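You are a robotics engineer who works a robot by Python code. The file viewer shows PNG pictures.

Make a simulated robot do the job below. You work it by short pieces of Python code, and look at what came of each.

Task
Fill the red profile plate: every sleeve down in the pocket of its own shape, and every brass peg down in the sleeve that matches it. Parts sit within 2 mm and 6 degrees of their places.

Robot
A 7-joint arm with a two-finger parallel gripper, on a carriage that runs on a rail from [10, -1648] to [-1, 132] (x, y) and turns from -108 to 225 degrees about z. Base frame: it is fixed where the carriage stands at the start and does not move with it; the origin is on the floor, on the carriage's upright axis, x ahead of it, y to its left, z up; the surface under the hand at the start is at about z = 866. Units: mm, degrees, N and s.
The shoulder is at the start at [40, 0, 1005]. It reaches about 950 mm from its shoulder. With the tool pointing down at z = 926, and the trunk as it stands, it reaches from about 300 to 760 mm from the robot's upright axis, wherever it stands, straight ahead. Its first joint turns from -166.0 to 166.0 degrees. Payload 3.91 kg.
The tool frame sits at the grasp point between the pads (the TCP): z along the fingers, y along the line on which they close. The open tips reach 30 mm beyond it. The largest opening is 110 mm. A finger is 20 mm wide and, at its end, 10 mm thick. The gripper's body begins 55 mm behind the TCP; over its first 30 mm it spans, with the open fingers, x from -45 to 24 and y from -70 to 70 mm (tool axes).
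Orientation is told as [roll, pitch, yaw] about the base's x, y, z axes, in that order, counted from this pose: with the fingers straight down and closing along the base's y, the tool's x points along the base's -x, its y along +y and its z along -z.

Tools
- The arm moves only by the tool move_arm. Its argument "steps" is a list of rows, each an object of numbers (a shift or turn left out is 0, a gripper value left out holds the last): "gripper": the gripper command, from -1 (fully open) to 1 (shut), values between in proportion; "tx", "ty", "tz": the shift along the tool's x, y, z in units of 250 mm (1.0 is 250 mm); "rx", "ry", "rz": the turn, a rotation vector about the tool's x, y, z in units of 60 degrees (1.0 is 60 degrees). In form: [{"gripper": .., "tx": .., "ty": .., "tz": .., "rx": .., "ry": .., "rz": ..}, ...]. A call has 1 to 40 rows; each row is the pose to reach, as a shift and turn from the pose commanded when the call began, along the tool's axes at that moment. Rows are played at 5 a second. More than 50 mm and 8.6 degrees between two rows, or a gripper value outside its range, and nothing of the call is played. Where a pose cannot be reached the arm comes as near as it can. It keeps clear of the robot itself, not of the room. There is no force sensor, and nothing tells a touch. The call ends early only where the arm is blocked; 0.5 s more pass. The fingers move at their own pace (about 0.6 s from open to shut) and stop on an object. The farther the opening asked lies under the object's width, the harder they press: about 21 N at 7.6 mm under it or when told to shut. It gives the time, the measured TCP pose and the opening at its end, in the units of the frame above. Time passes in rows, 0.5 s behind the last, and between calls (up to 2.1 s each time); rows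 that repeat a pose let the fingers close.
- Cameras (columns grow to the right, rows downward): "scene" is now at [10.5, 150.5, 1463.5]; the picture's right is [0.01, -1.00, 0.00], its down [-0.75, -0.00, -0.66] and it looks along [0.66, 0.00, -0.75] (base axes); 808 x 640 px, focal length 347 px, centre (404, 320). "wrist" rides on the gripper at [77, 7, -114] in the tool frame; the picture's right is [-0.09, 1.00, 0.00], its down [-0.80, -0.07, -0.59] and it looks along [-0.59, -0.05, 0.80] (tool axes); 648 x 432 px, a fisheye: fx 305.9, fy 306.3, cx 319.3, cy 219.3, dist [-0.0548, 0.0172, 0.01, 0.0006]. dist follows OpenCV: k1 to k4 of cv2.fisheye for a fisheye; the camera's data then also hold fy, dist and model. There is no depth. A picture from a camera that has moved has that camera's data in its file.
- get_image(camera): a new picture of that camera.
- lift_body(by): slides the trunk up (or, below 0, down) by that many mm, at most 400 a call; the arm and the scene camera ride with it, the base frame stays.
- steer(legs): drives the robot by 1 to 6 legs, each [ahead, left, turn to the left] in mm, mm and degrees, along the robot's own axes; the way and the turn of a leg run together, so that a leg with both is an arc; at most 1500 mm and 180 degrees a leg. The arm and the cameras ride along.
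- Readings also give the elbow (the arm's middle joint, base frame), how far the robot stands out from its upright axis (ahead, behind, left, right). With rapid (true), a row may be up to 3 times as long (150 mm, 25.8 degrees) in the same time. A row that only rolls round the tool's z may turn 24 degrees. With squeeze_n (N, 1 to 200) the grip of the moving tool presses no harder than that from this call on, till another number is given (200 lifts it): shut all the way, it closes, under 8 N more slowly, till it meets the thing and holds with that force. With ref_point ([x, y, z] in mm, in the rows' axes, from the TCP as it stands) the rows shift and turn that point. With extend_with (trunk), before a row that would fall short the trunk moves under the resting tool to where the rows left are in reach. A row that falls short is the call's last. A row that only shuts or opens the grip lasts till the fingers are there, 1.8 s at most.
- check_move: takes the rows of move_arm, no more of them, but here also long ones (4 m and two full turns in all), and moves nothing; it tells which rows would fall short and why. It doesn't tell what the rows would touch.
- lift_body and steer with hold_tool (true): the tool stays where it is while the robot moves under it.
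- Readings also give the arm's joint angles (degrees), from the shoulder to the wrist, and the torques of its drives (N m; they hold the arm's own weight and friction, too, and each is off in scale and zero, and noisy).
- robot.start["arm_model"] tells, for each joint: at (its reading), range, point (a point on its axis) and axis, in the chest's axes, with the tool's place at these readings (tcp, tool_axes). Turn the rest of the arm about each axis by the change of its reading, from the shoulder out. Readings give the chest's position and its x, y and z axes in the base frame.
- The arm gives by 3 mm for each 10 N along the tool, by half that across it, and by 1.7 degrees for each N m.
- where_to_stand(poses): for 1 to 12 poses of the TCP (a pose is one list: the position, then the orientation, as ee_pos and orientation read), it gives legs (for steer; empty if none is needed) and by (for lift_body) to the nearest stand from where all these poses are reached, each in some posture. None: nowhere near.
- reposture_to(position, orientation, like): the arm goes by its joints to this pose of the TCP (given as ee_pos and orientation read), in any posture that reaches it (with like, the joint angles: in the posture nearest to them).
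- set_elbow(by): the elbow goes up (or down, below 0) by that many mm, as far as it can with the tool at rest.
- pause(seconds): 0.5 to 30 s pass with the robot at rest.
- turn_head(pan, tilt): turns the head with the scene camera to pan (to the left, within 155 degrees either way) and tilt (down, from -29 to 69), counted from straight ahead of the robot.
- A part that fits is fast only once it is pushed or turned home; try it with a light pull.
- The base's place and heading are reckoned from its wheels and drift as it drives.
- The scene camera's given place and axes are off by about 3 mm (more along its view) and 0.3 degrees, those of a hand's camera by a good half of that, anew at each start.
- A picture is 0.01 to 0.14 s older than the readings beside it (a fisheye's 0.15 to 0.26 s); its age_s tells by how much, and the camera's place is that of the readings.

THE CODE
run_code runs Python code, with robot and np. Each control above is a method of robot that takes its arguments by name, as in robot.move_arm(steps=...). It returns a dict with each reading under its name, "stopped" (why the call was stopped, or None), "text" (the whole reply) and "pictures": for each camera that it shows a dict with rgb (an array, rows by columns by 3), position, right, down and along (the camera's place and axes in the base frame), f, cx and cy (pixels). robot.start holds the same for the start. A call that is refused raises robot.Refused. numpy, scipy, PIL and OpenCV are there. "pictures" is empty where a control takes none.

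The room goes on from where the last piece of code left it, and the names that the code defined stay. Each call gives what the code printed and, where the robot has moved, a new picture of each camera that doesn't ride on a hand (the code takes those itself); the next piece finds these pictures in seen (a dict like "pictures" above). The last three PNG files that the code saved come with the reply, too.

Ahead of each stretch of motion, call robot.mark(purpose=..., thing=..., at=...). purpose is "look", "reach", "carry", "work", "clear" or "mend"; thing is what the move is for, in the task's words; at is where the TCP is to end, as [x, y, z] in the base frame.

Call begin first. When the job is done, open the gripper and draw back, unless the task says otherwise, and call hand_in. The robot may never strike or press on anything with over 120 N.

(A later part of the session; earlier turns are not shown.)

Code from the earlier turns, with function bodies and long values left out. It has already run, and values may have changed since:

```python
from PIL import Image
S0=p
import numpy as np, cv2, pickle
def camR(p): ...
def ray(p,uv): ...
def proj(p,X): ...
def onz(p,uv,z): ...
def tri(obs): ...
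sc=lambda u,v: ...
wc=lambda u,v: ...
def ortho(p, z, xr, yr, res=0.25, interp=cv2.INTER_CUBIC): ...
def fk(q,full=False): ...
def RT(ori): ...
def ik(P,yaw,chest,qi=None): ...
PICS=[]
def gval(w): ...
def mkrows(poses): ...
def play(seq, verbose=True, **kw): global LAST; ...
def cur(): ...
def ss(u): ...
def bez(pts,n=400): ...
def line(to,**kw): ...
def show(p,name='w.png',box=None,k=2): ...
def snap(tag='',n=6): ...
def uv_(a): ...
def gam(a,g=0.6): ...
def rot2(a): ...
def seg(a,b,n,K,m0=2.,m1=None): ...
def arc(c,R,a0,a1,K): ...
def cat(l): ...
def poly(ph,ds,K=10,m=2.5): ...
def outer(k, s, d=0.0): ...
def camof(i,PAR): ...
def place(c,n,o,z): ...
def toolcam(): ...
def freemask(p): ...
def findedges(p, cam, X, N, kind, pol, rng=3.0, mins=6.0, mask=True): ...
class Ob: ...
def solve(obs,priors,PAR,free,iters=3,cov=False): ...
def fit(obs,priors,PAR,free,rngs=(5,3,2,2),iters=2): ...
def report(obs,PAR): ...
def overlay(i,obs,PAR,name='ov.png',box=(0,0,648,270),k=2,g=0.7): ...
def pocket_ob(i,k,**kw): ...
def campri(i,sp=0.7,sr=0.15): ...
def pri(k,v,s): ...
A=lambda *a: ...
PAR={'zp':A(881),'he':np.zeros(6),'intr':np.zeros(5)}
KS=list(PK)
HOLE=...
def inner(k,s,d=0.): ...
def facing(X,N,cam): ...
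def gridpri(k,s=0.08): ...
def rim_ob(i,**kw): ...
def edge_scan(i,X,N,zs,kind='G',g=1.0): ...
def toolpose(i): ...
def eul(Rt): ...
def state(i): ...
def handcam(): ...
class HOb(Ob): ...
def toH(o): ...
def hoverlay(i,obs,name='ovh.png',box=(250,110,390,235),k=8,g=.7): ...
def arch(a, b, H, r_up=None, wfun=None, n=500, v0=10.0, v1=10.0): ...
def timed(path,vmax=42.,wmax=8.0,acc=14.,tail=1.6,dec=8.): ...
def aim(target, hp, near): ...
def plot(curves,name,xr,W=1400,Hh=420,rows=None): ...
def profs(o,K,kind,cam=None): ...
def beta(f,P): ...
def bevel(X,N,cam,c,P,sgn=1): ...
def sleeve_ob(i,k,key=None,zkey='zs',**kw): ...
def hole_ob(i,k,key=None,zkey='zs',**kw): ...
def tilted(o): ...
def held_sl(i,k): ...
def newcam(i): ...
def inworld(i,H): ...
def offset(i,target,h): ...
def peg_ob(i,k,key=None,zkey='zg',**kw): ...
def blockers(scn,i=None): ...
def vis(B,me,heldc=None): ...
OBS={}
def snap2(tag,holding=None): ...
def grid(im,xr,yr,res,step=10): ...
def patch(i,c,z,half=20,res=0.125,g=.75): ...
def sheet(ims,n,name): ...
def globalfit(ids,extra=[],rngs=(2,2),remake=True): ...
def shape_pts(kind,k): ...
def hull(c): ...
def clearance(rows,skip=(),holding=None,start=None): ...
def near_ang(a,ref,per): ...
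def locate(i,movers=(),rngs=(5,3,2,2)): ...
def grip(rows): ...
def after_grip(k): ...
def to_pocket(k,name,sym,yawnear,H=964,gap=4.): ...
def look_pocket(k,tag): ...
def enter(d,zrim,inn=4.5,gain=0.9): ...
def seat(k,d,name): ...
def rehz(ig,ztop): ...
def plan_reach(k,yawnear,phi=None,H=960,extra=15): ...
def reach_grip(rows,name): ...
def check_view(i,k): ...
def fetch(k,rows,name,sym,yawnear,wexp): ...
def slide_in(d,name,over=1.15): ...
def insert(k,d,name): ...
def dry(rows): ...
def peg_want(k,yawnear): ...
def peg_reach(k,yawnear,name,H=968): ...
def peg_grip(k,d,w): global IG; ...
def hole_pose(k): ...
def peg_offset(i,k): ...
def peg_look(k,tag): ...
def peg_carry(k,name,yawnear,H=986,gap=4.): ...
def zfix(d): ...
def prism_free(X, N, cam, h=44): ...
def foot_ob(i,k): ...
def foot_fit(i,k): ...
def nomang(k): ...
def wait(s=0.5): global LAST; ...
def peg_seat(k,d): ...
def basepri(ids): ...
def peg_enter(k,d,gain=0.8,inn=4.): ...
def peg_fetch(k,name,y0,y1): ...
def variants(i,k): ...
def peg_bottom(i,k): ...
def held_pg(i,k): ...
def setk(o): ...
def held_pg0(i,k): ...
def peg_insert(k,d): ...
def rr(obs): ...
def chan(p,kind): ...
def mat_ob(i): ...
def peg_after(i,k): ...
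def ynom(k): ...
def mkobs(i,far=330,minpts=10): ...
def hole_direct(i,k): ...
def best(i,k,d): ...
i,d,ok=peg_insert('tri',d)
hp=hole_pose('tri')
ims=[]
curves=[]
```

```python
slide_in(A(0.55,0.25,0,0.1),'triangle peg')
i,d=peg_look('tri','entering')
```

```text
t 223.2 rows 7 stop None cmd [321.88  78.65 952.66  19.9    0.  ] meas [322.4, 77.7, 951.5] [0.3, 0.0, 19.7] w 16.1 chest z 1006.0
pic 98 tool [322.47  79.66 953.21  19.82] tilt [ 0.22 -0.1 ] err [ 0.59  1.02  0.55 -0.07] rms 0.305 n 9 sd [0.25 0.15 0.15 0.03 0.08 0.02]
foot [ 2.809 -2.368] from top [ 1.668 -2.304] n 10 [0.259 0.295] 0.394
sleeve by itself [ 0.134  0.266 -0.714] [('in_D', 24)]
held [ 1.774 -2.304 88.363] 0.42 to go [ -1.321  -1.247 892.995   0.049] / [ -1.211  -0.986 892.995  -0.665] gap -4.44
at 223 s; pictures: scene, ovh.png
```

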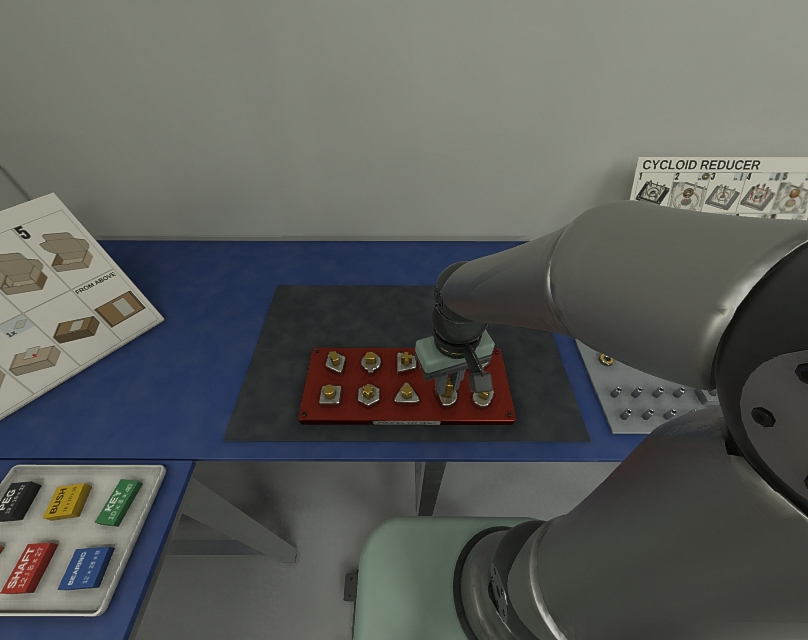

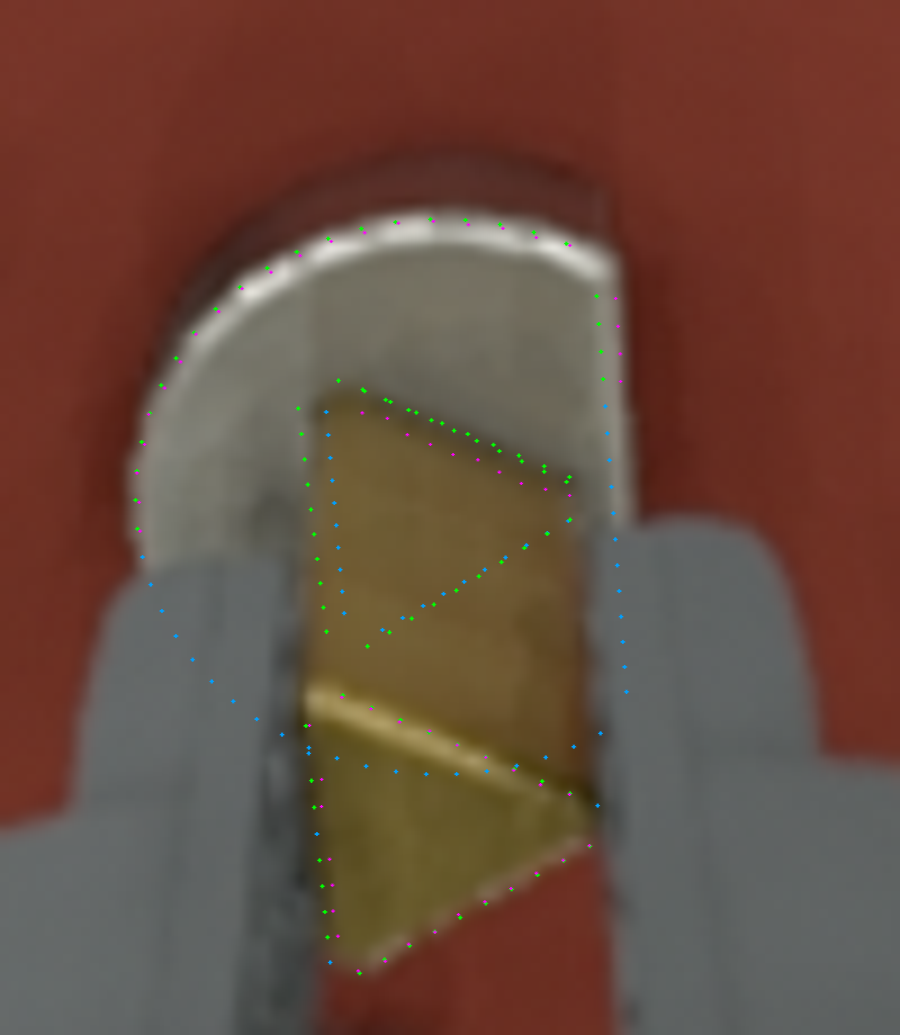

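```python
robot.mark(purpose='carry',thing='triangle peg',at=[321.5,78.3,932])
i=peg_seat('tri',A(-0.7,-0.8,d[2],0))
```

```text
t 224.9 rows 7 stop None cmd [321.46  78.17 931.9   19.9   28.1 ] meas [322.9, 77.8, 931.3] [0.0, -0.1, 19.8] w 27.8 chest z 1006.0
pic 99 tool [322.17  78.98 931.24  19.85] tilt [ 0.09 -0.27] err [ 0.71  0.82 -0.67 -0.05] rms 0.283 n 8 sd [0.22 0.14 0.15 0.03 0.08 0.02]
sleeve moved [-0.114  0.406 -1.05 ] peg off [0. 0. 0.]
at 225 s; pictures: scene, ovh.png
```

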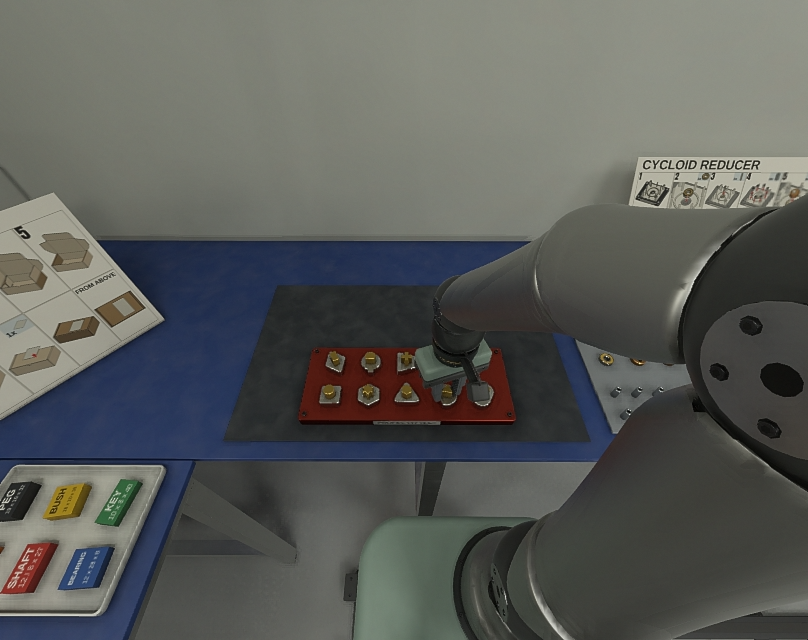

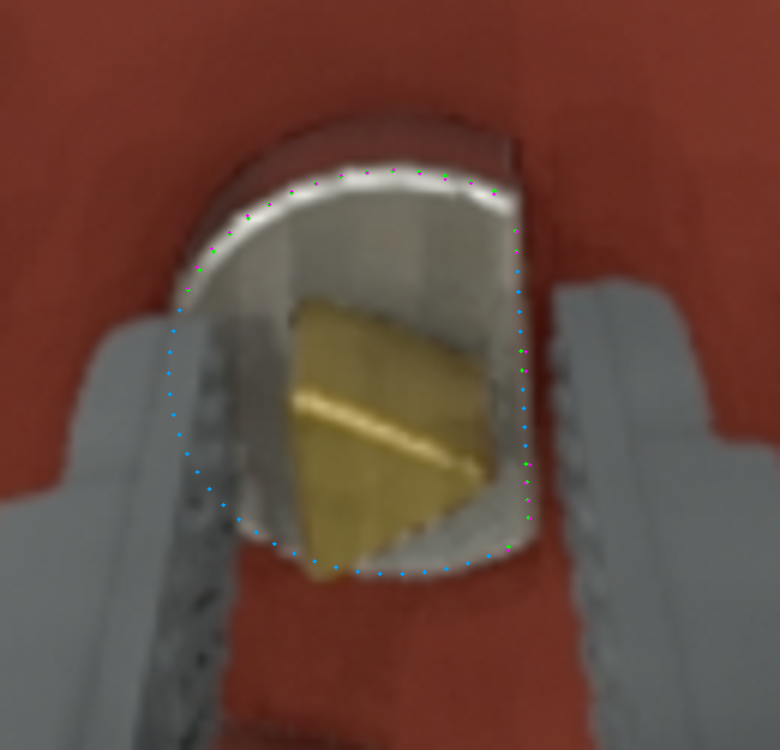

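```python
c=cur();T=A(365,140,1045,0,110)
path=np.vstack([bez([c,c+A(0,0,22,0,3)],40),bez([c+A(0,0,22,0,3),c+A(0,0,75,-4,30),T],200)])
rows=timed(path);print(clearance(rows))
robot.mark(purpose='clear',thing='red profile plate',at=[365,140,1045]);play(rows);wait()
i=snap2('final');locate(i)
show(PICS[i],'w.png',(90,20,560,230),3)
r=robot.get_image(camera='scene');S1=r['pictures']['scene']
Image.fromarray(S1['rgb']).crop((280,320,540,440)).resize((1560,720),Image.LANCZOS).save('s1.png')
```

```text
[('sD', 4.5), ('ptri', 5.2), ('soval', 20.8), ('stri', 21.9)]
t 227.0 rows 9 stop None cmd [ 365.  140. 1045.    0.  110.] meas [365.9, 139.5, 1045.0] [-0.2, 0.2, 0.0] w 108.2 chest z 1006.0
pause t 227.5 [365.8, 139.4, 1044.7]
pic 100 tool [ 365.4   140.29 1045.12    0.12] tilt [0.   0.17] err [0.4  0.29 0.12 0.12] rms 0.349 n 12 sd [0.39 0.34 0.15 0.06 0.08 0.02]
at 228 s; pictures: scene, w.png, s1.png
```

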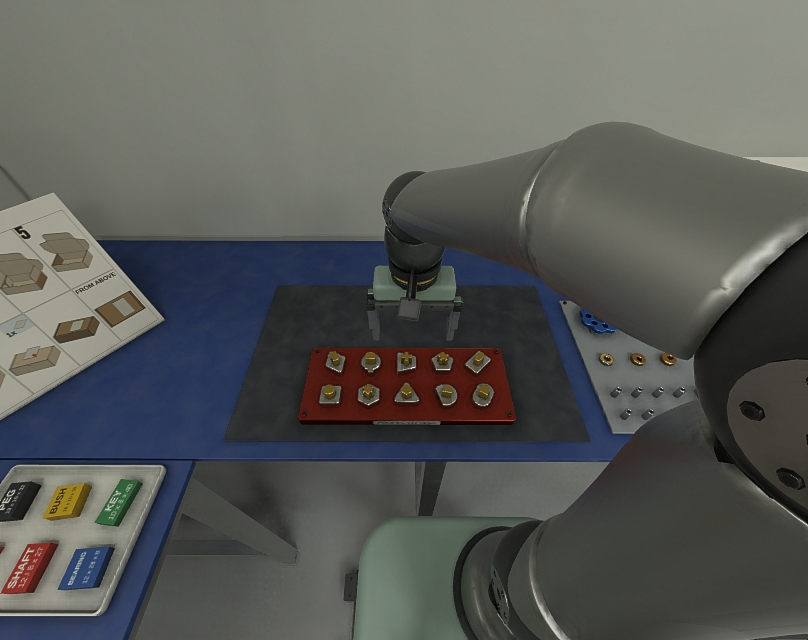

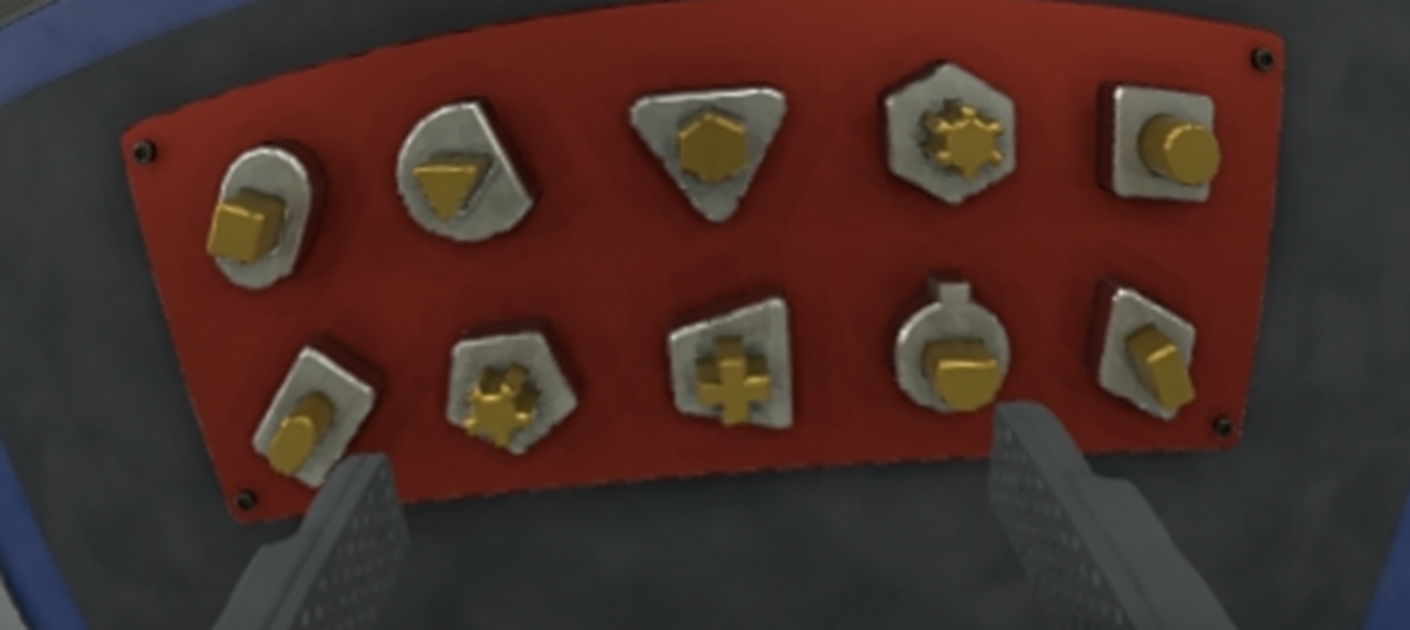

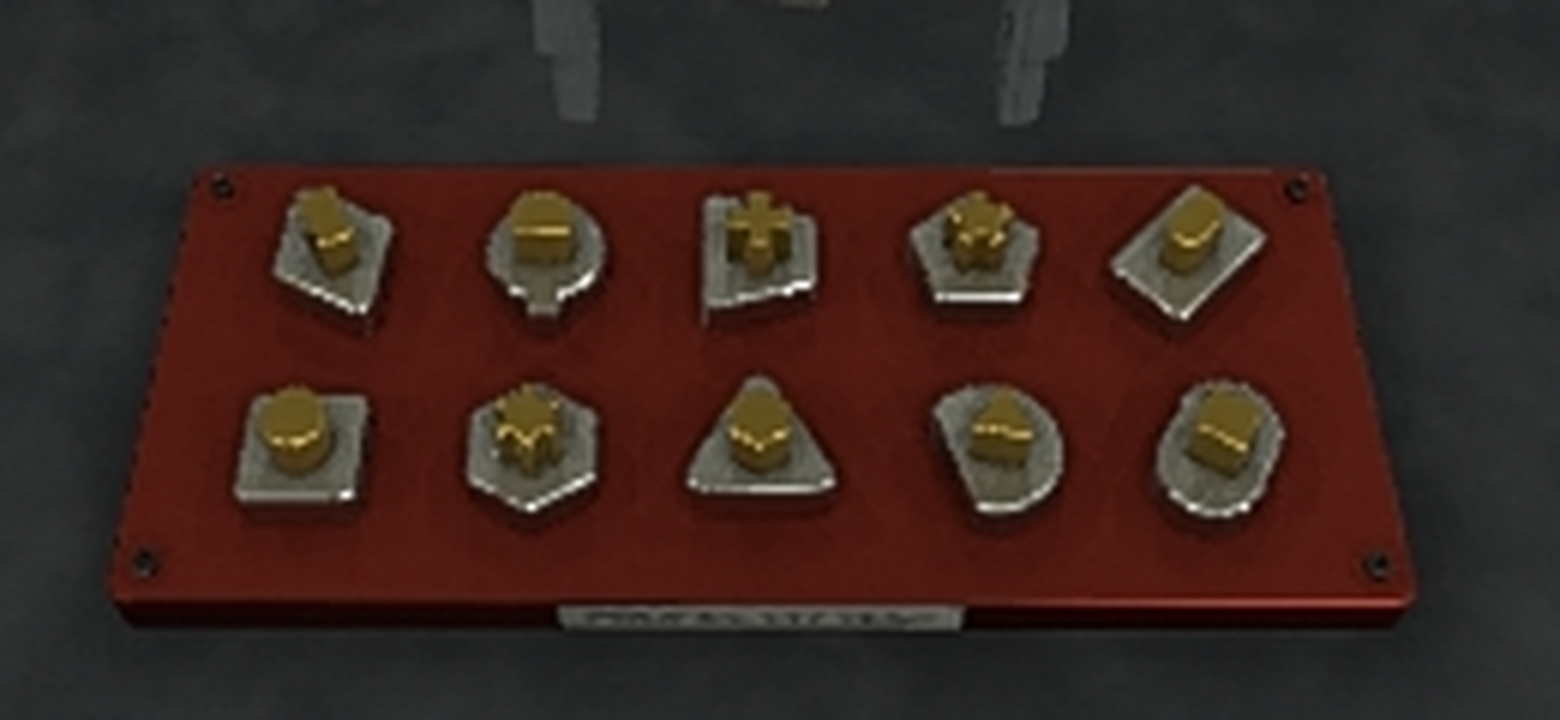

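```python
print('expected sleeve top',PAR['zi'],'peg top',PAR['zpi'],'plate',PAR['zp'])
ims=[]
for s in KS:
    k=HOLE[s];key='in_'+s+'_b';PAR['zt']=PAR['zi'].copy()
    js=[p['idx'] for p in PICS if p.get('scn',{}).get('p'+k,[0,0,''])[2]=='pin_'+k and p['idx'] in OBS and any(o.name==key and o.ok.sum()>18 for o in OBS[p['idx']])]
    js=[j for j in js if 'let go' not in PICS[j]['tag'] or PICS[j]['tag'].split()[0]==k]
    js=[j for j in js if 'entering' not in PICS[j]['tag']]
    ob=[sleeve_ob(j,s,key,'zt',sel=[o for o in OBS[j] if o.name==key][0].sel,sig=.35,mins=10) for j in js]
    sd=fit(ob,[pri(key,PAR[key],A(2,2,3))],PAR,[key,'zt'],(2,2));off=PAR[key]-PAR['pk_'+s];off[2]=near_ang(off[2],0,360/dict(square=4,rect=2,hex=6,pent=5,tri=3,rhomb=2,trap=1,D=1,oval=2,key=1)[s])
    o=PAR[key];h=PAR['ho_'+s];hp=np.r_[o[:2]+rot2(o[2])@h[:2],o[2]+h[2]]
    # peg top: far-side silhouette, on the hole's axis
    PAR['zq']=PAR['zpi'].copy();PAR['pq']=hp.copy();pob=[]
    for j in js:
        if PICS[j]['tag'].startswith(k+' peg let go'): continue
        B=[b for b in blockers(PICS[j]['scn']) if b[0]!='p'+k];v0=vis(B,None)
        q=peg_ob(j,k,'pq','zq',sig=.5,mins=4,sel=lambda X,N,cam,v0=v0:v0(X,N,cam)&(facing(X,N,cam)>0.2));q.kind='G';pob.append(q)
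    sd2=fit(pob,[pri('pq',hp,A(.3,.3,1))],PAR,['pq','zq'],(3,2,2))
    print('%-7s sleeve dz %5.2f (sd %.2f) off %s | %-6s peg dz %5.2f (sd %.2f) views %d'%(s,PAR['zt'][0]-PAR['zi'][0],sd['zt'][0],off.round(2),k,PAR['zq'][0]-PAR['zpi'][0],sd2['zq'][0],len(js)))
    for j in (100,max([j for j in js if j!=100 and 'let go' not in PICS[j]['tag']] or [99],key=lambda j:sum(o.ok.sum() for o in pob if o.i==j))):
        im=patch(j,hp,PAR['zpi'][0],18,0.12,.8);X,N=place(*inner(k,PAR['h_'+k],-0.4),hp,0)
        for q in X: cv2.circle(im,(int((hp[1]+18-q[1])/.12),int((hp[0]+18-q[0])/.12)),1,(0,255,0),-1)
        ims.append(im)
sheet(ims[0::2]+ims[1::2],5,'p.png')
```

```text
expected sleeve top [897.438] peg top [915.414] plate [883.202]
rhomb   sleeve dz  2.18 (sd 1.74) off [-0.5  -0.62 -0.29] | rect   peg dz  2.48 (sd 0.67) views 1
key     sleeve dz -0.31 (sd 0.11) off [ 0.17  0.39 -0.06] | D      peg dz -0.05 (sd 0.21) views 5
trap    sleeve dz -0.03 (sd 0.07) off [-0.17  0.13 -0.53] | cross  peg dz  0.32 (sd 0.20) views 8
pent    sleeve dz  0.10 (sd 0.09) off [-0.16 -0.44 -0.18] | star5  peg dz  0.91 (sd 0.22) views 6
rect    sleeve dz  0.14 (sd 0.20) off [ 0.22 -0.1  -0.43] | oval   peg dz  0.22 (sd 0.32) views 4
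square  sleeve dz -0.12 (sd 0.10) off [-0.3   0.32 -0.04] | round  peg dz  1.44 (sd 0.20) views 5
hex     sleeve dz -0.03 (sd 0.11) off [0.19 0.14 0.28] | star6  peg dz  0.42 (sd 0.19) views 4
tri     sleeve dz -0.30 (sd 0.20) off [ 0.3   0.46 -0.21] | hex    peg dz -0.02 (sd 0.32) views 4
D       sleeve dz  0.69 (sd 0.33) off [-0.11 -0.23 -1.29] | tri    peg dz  0.00 (sd 1000.00) views 2
oval    sleeve dz  0.14 (sd 0.15) off [0.28 0.21 1.23] | square peg dz  0.33 (sd 0.36) views 5
at 228 s; pictures: p.png
```

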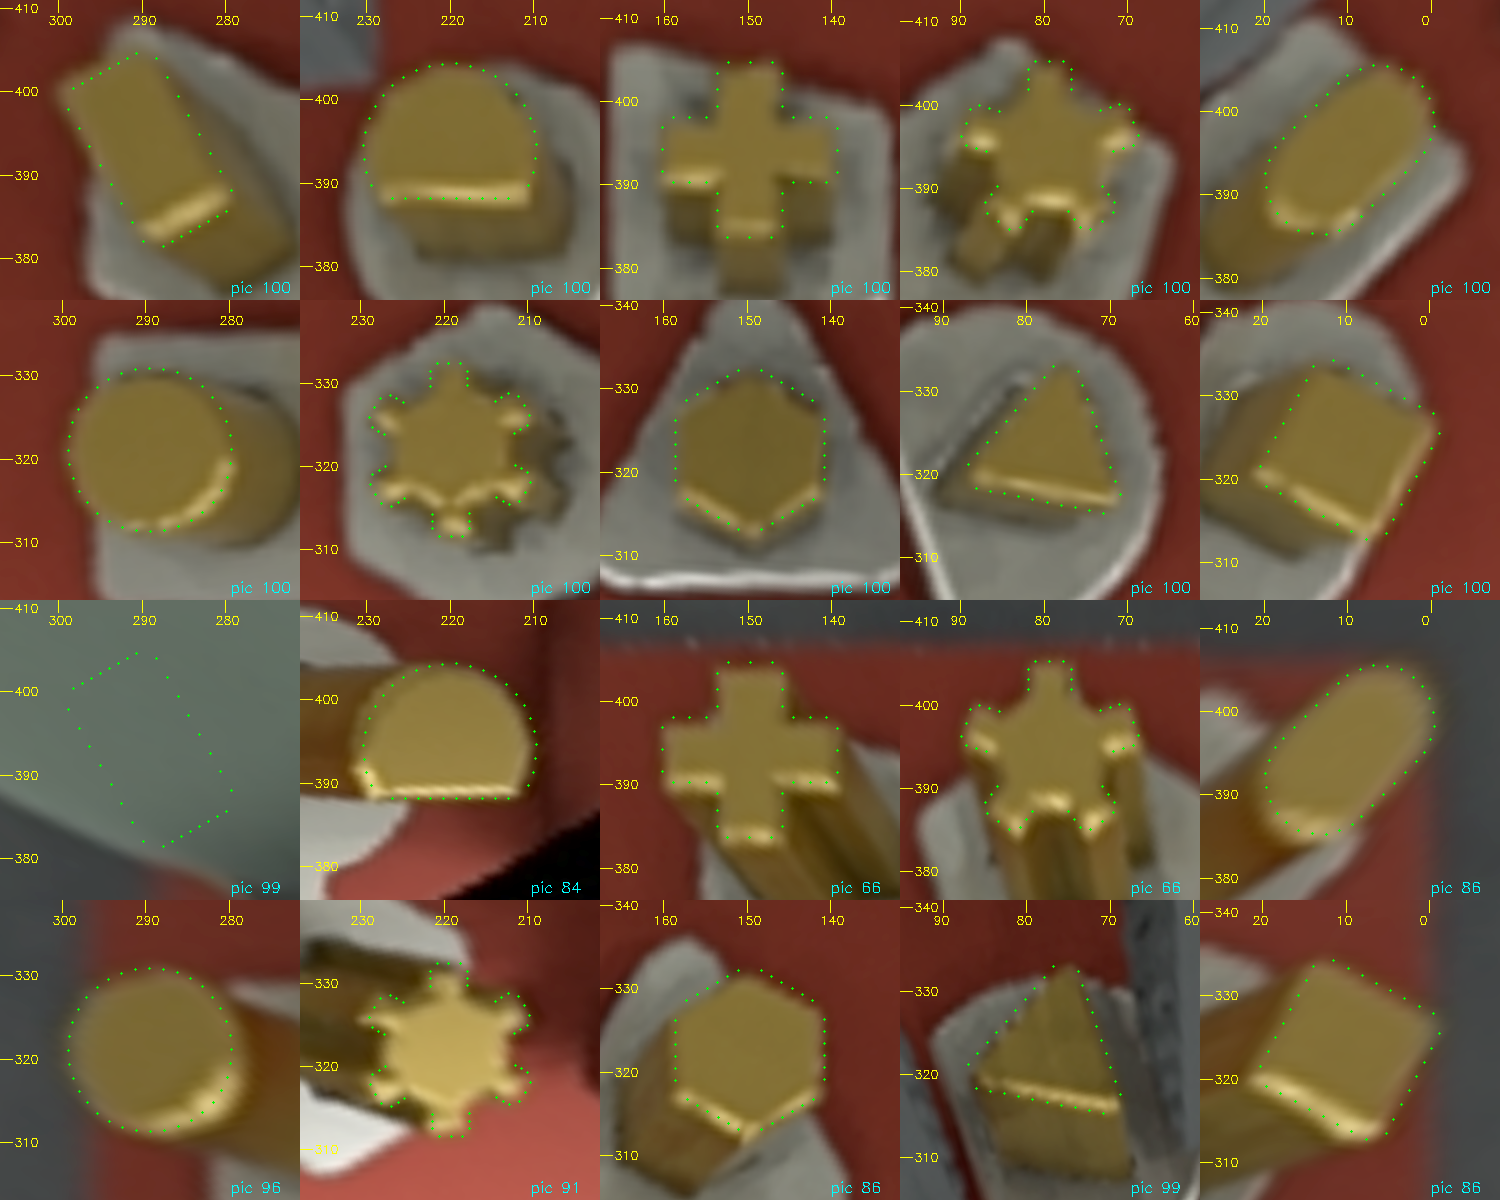

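```python
key='in_rhomb_b';PAR[key]=PAR['pk_rhomb'].copy();PAR['zt']=PAR['zi'].copy()
js=[j for j in (93,94,95,96,99,100) if any(o.name==key for o in OBS[j])];print(js)
ob=[sleeve_ob(j,'rhomb',key,'zt',sel=[o for o in OBS[j] if o.name==key][0].sel,sig=.35,mins=10) for j in js]
sd=fit(ob,[pri(key,PAR[key],A(1,1,2))],PAR,[key,'zt'],(3,2,2));print('sleeve dz',PAR['zt']-PAR['zi'],sd['zt'],'off',PAR[key]-PAR['pk_rhomb']);report(ob,PAR)
hp=PAR[key].copy();PAR['pq']=hp.copy();PAR['zq']=PAR['zpi'].copy()
pob=[peg_ob(j,'rect','pq','zq',sig=.5,mins=4,mask=False) for j in (93,100)]
for q in pob:q.kind='gold' 
sd=fit(pob,[pri('pq',hp,A(.5,.5,1))],PAR,['pq','zq'],(2,2));print('peg dz',PAR['zq']-PAR['zpi'],sd['zq'],PAR['pq']-hp)
ims=[]
for j in (93,100):
    for z,pts in ((PAR['zpi'][0],inner('rect',PAR['h_rect'],-0.4)),(PAR['zi'][0],outer('rhomb',PAR['s_rhomb'],-0.6))):
        im=patch(j,hp,z,30,0.12,.8);X,N=place(*pts,hp,0)
        for q in X: cv2.circle(im,(int((hp[1]+30-q[1])/.12),int((hp[0]+30-q[0])/.12)),2,(0,255,0),-1)
        ims.append(im)
sheet(ims,2,'p.png')
print(np.abs(S1['rgb'].astype(float)-S0['rgb'])[190:640,:220].mean())
```

```text
[93, 100]
sleeve dz [0.033] [0.253] off [ 0.442  0.47  -0.415]
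  pic 93 in_rhomb_b 15 mean 0.05 rms 0.18
  pic 100 in_rhomb_b 44 mean -0.16 rms 0.29
peg dz [0.623] [0.238] [-0.226 -0.038 -0.074]
1.7380808080808081
at 228 s; pictures: p.png
```

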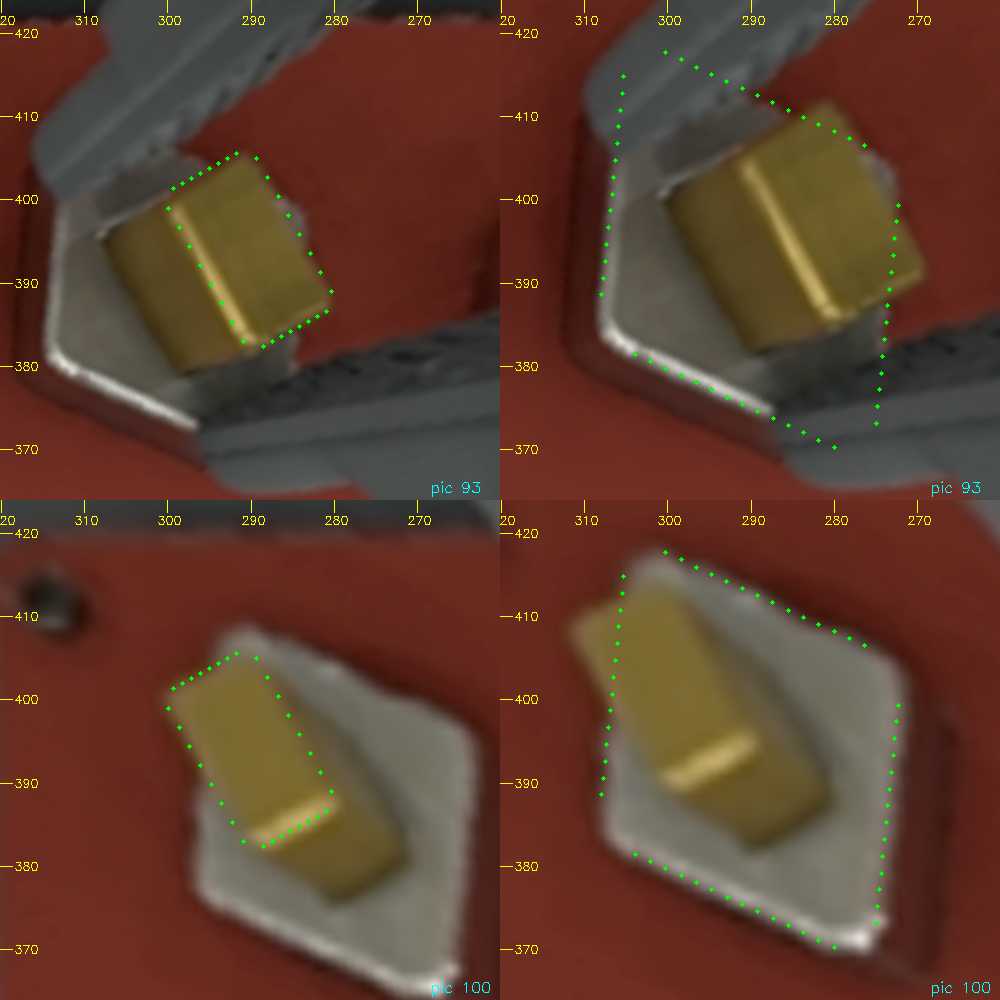

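Request:
hand_in()

```text
Handed in.
```

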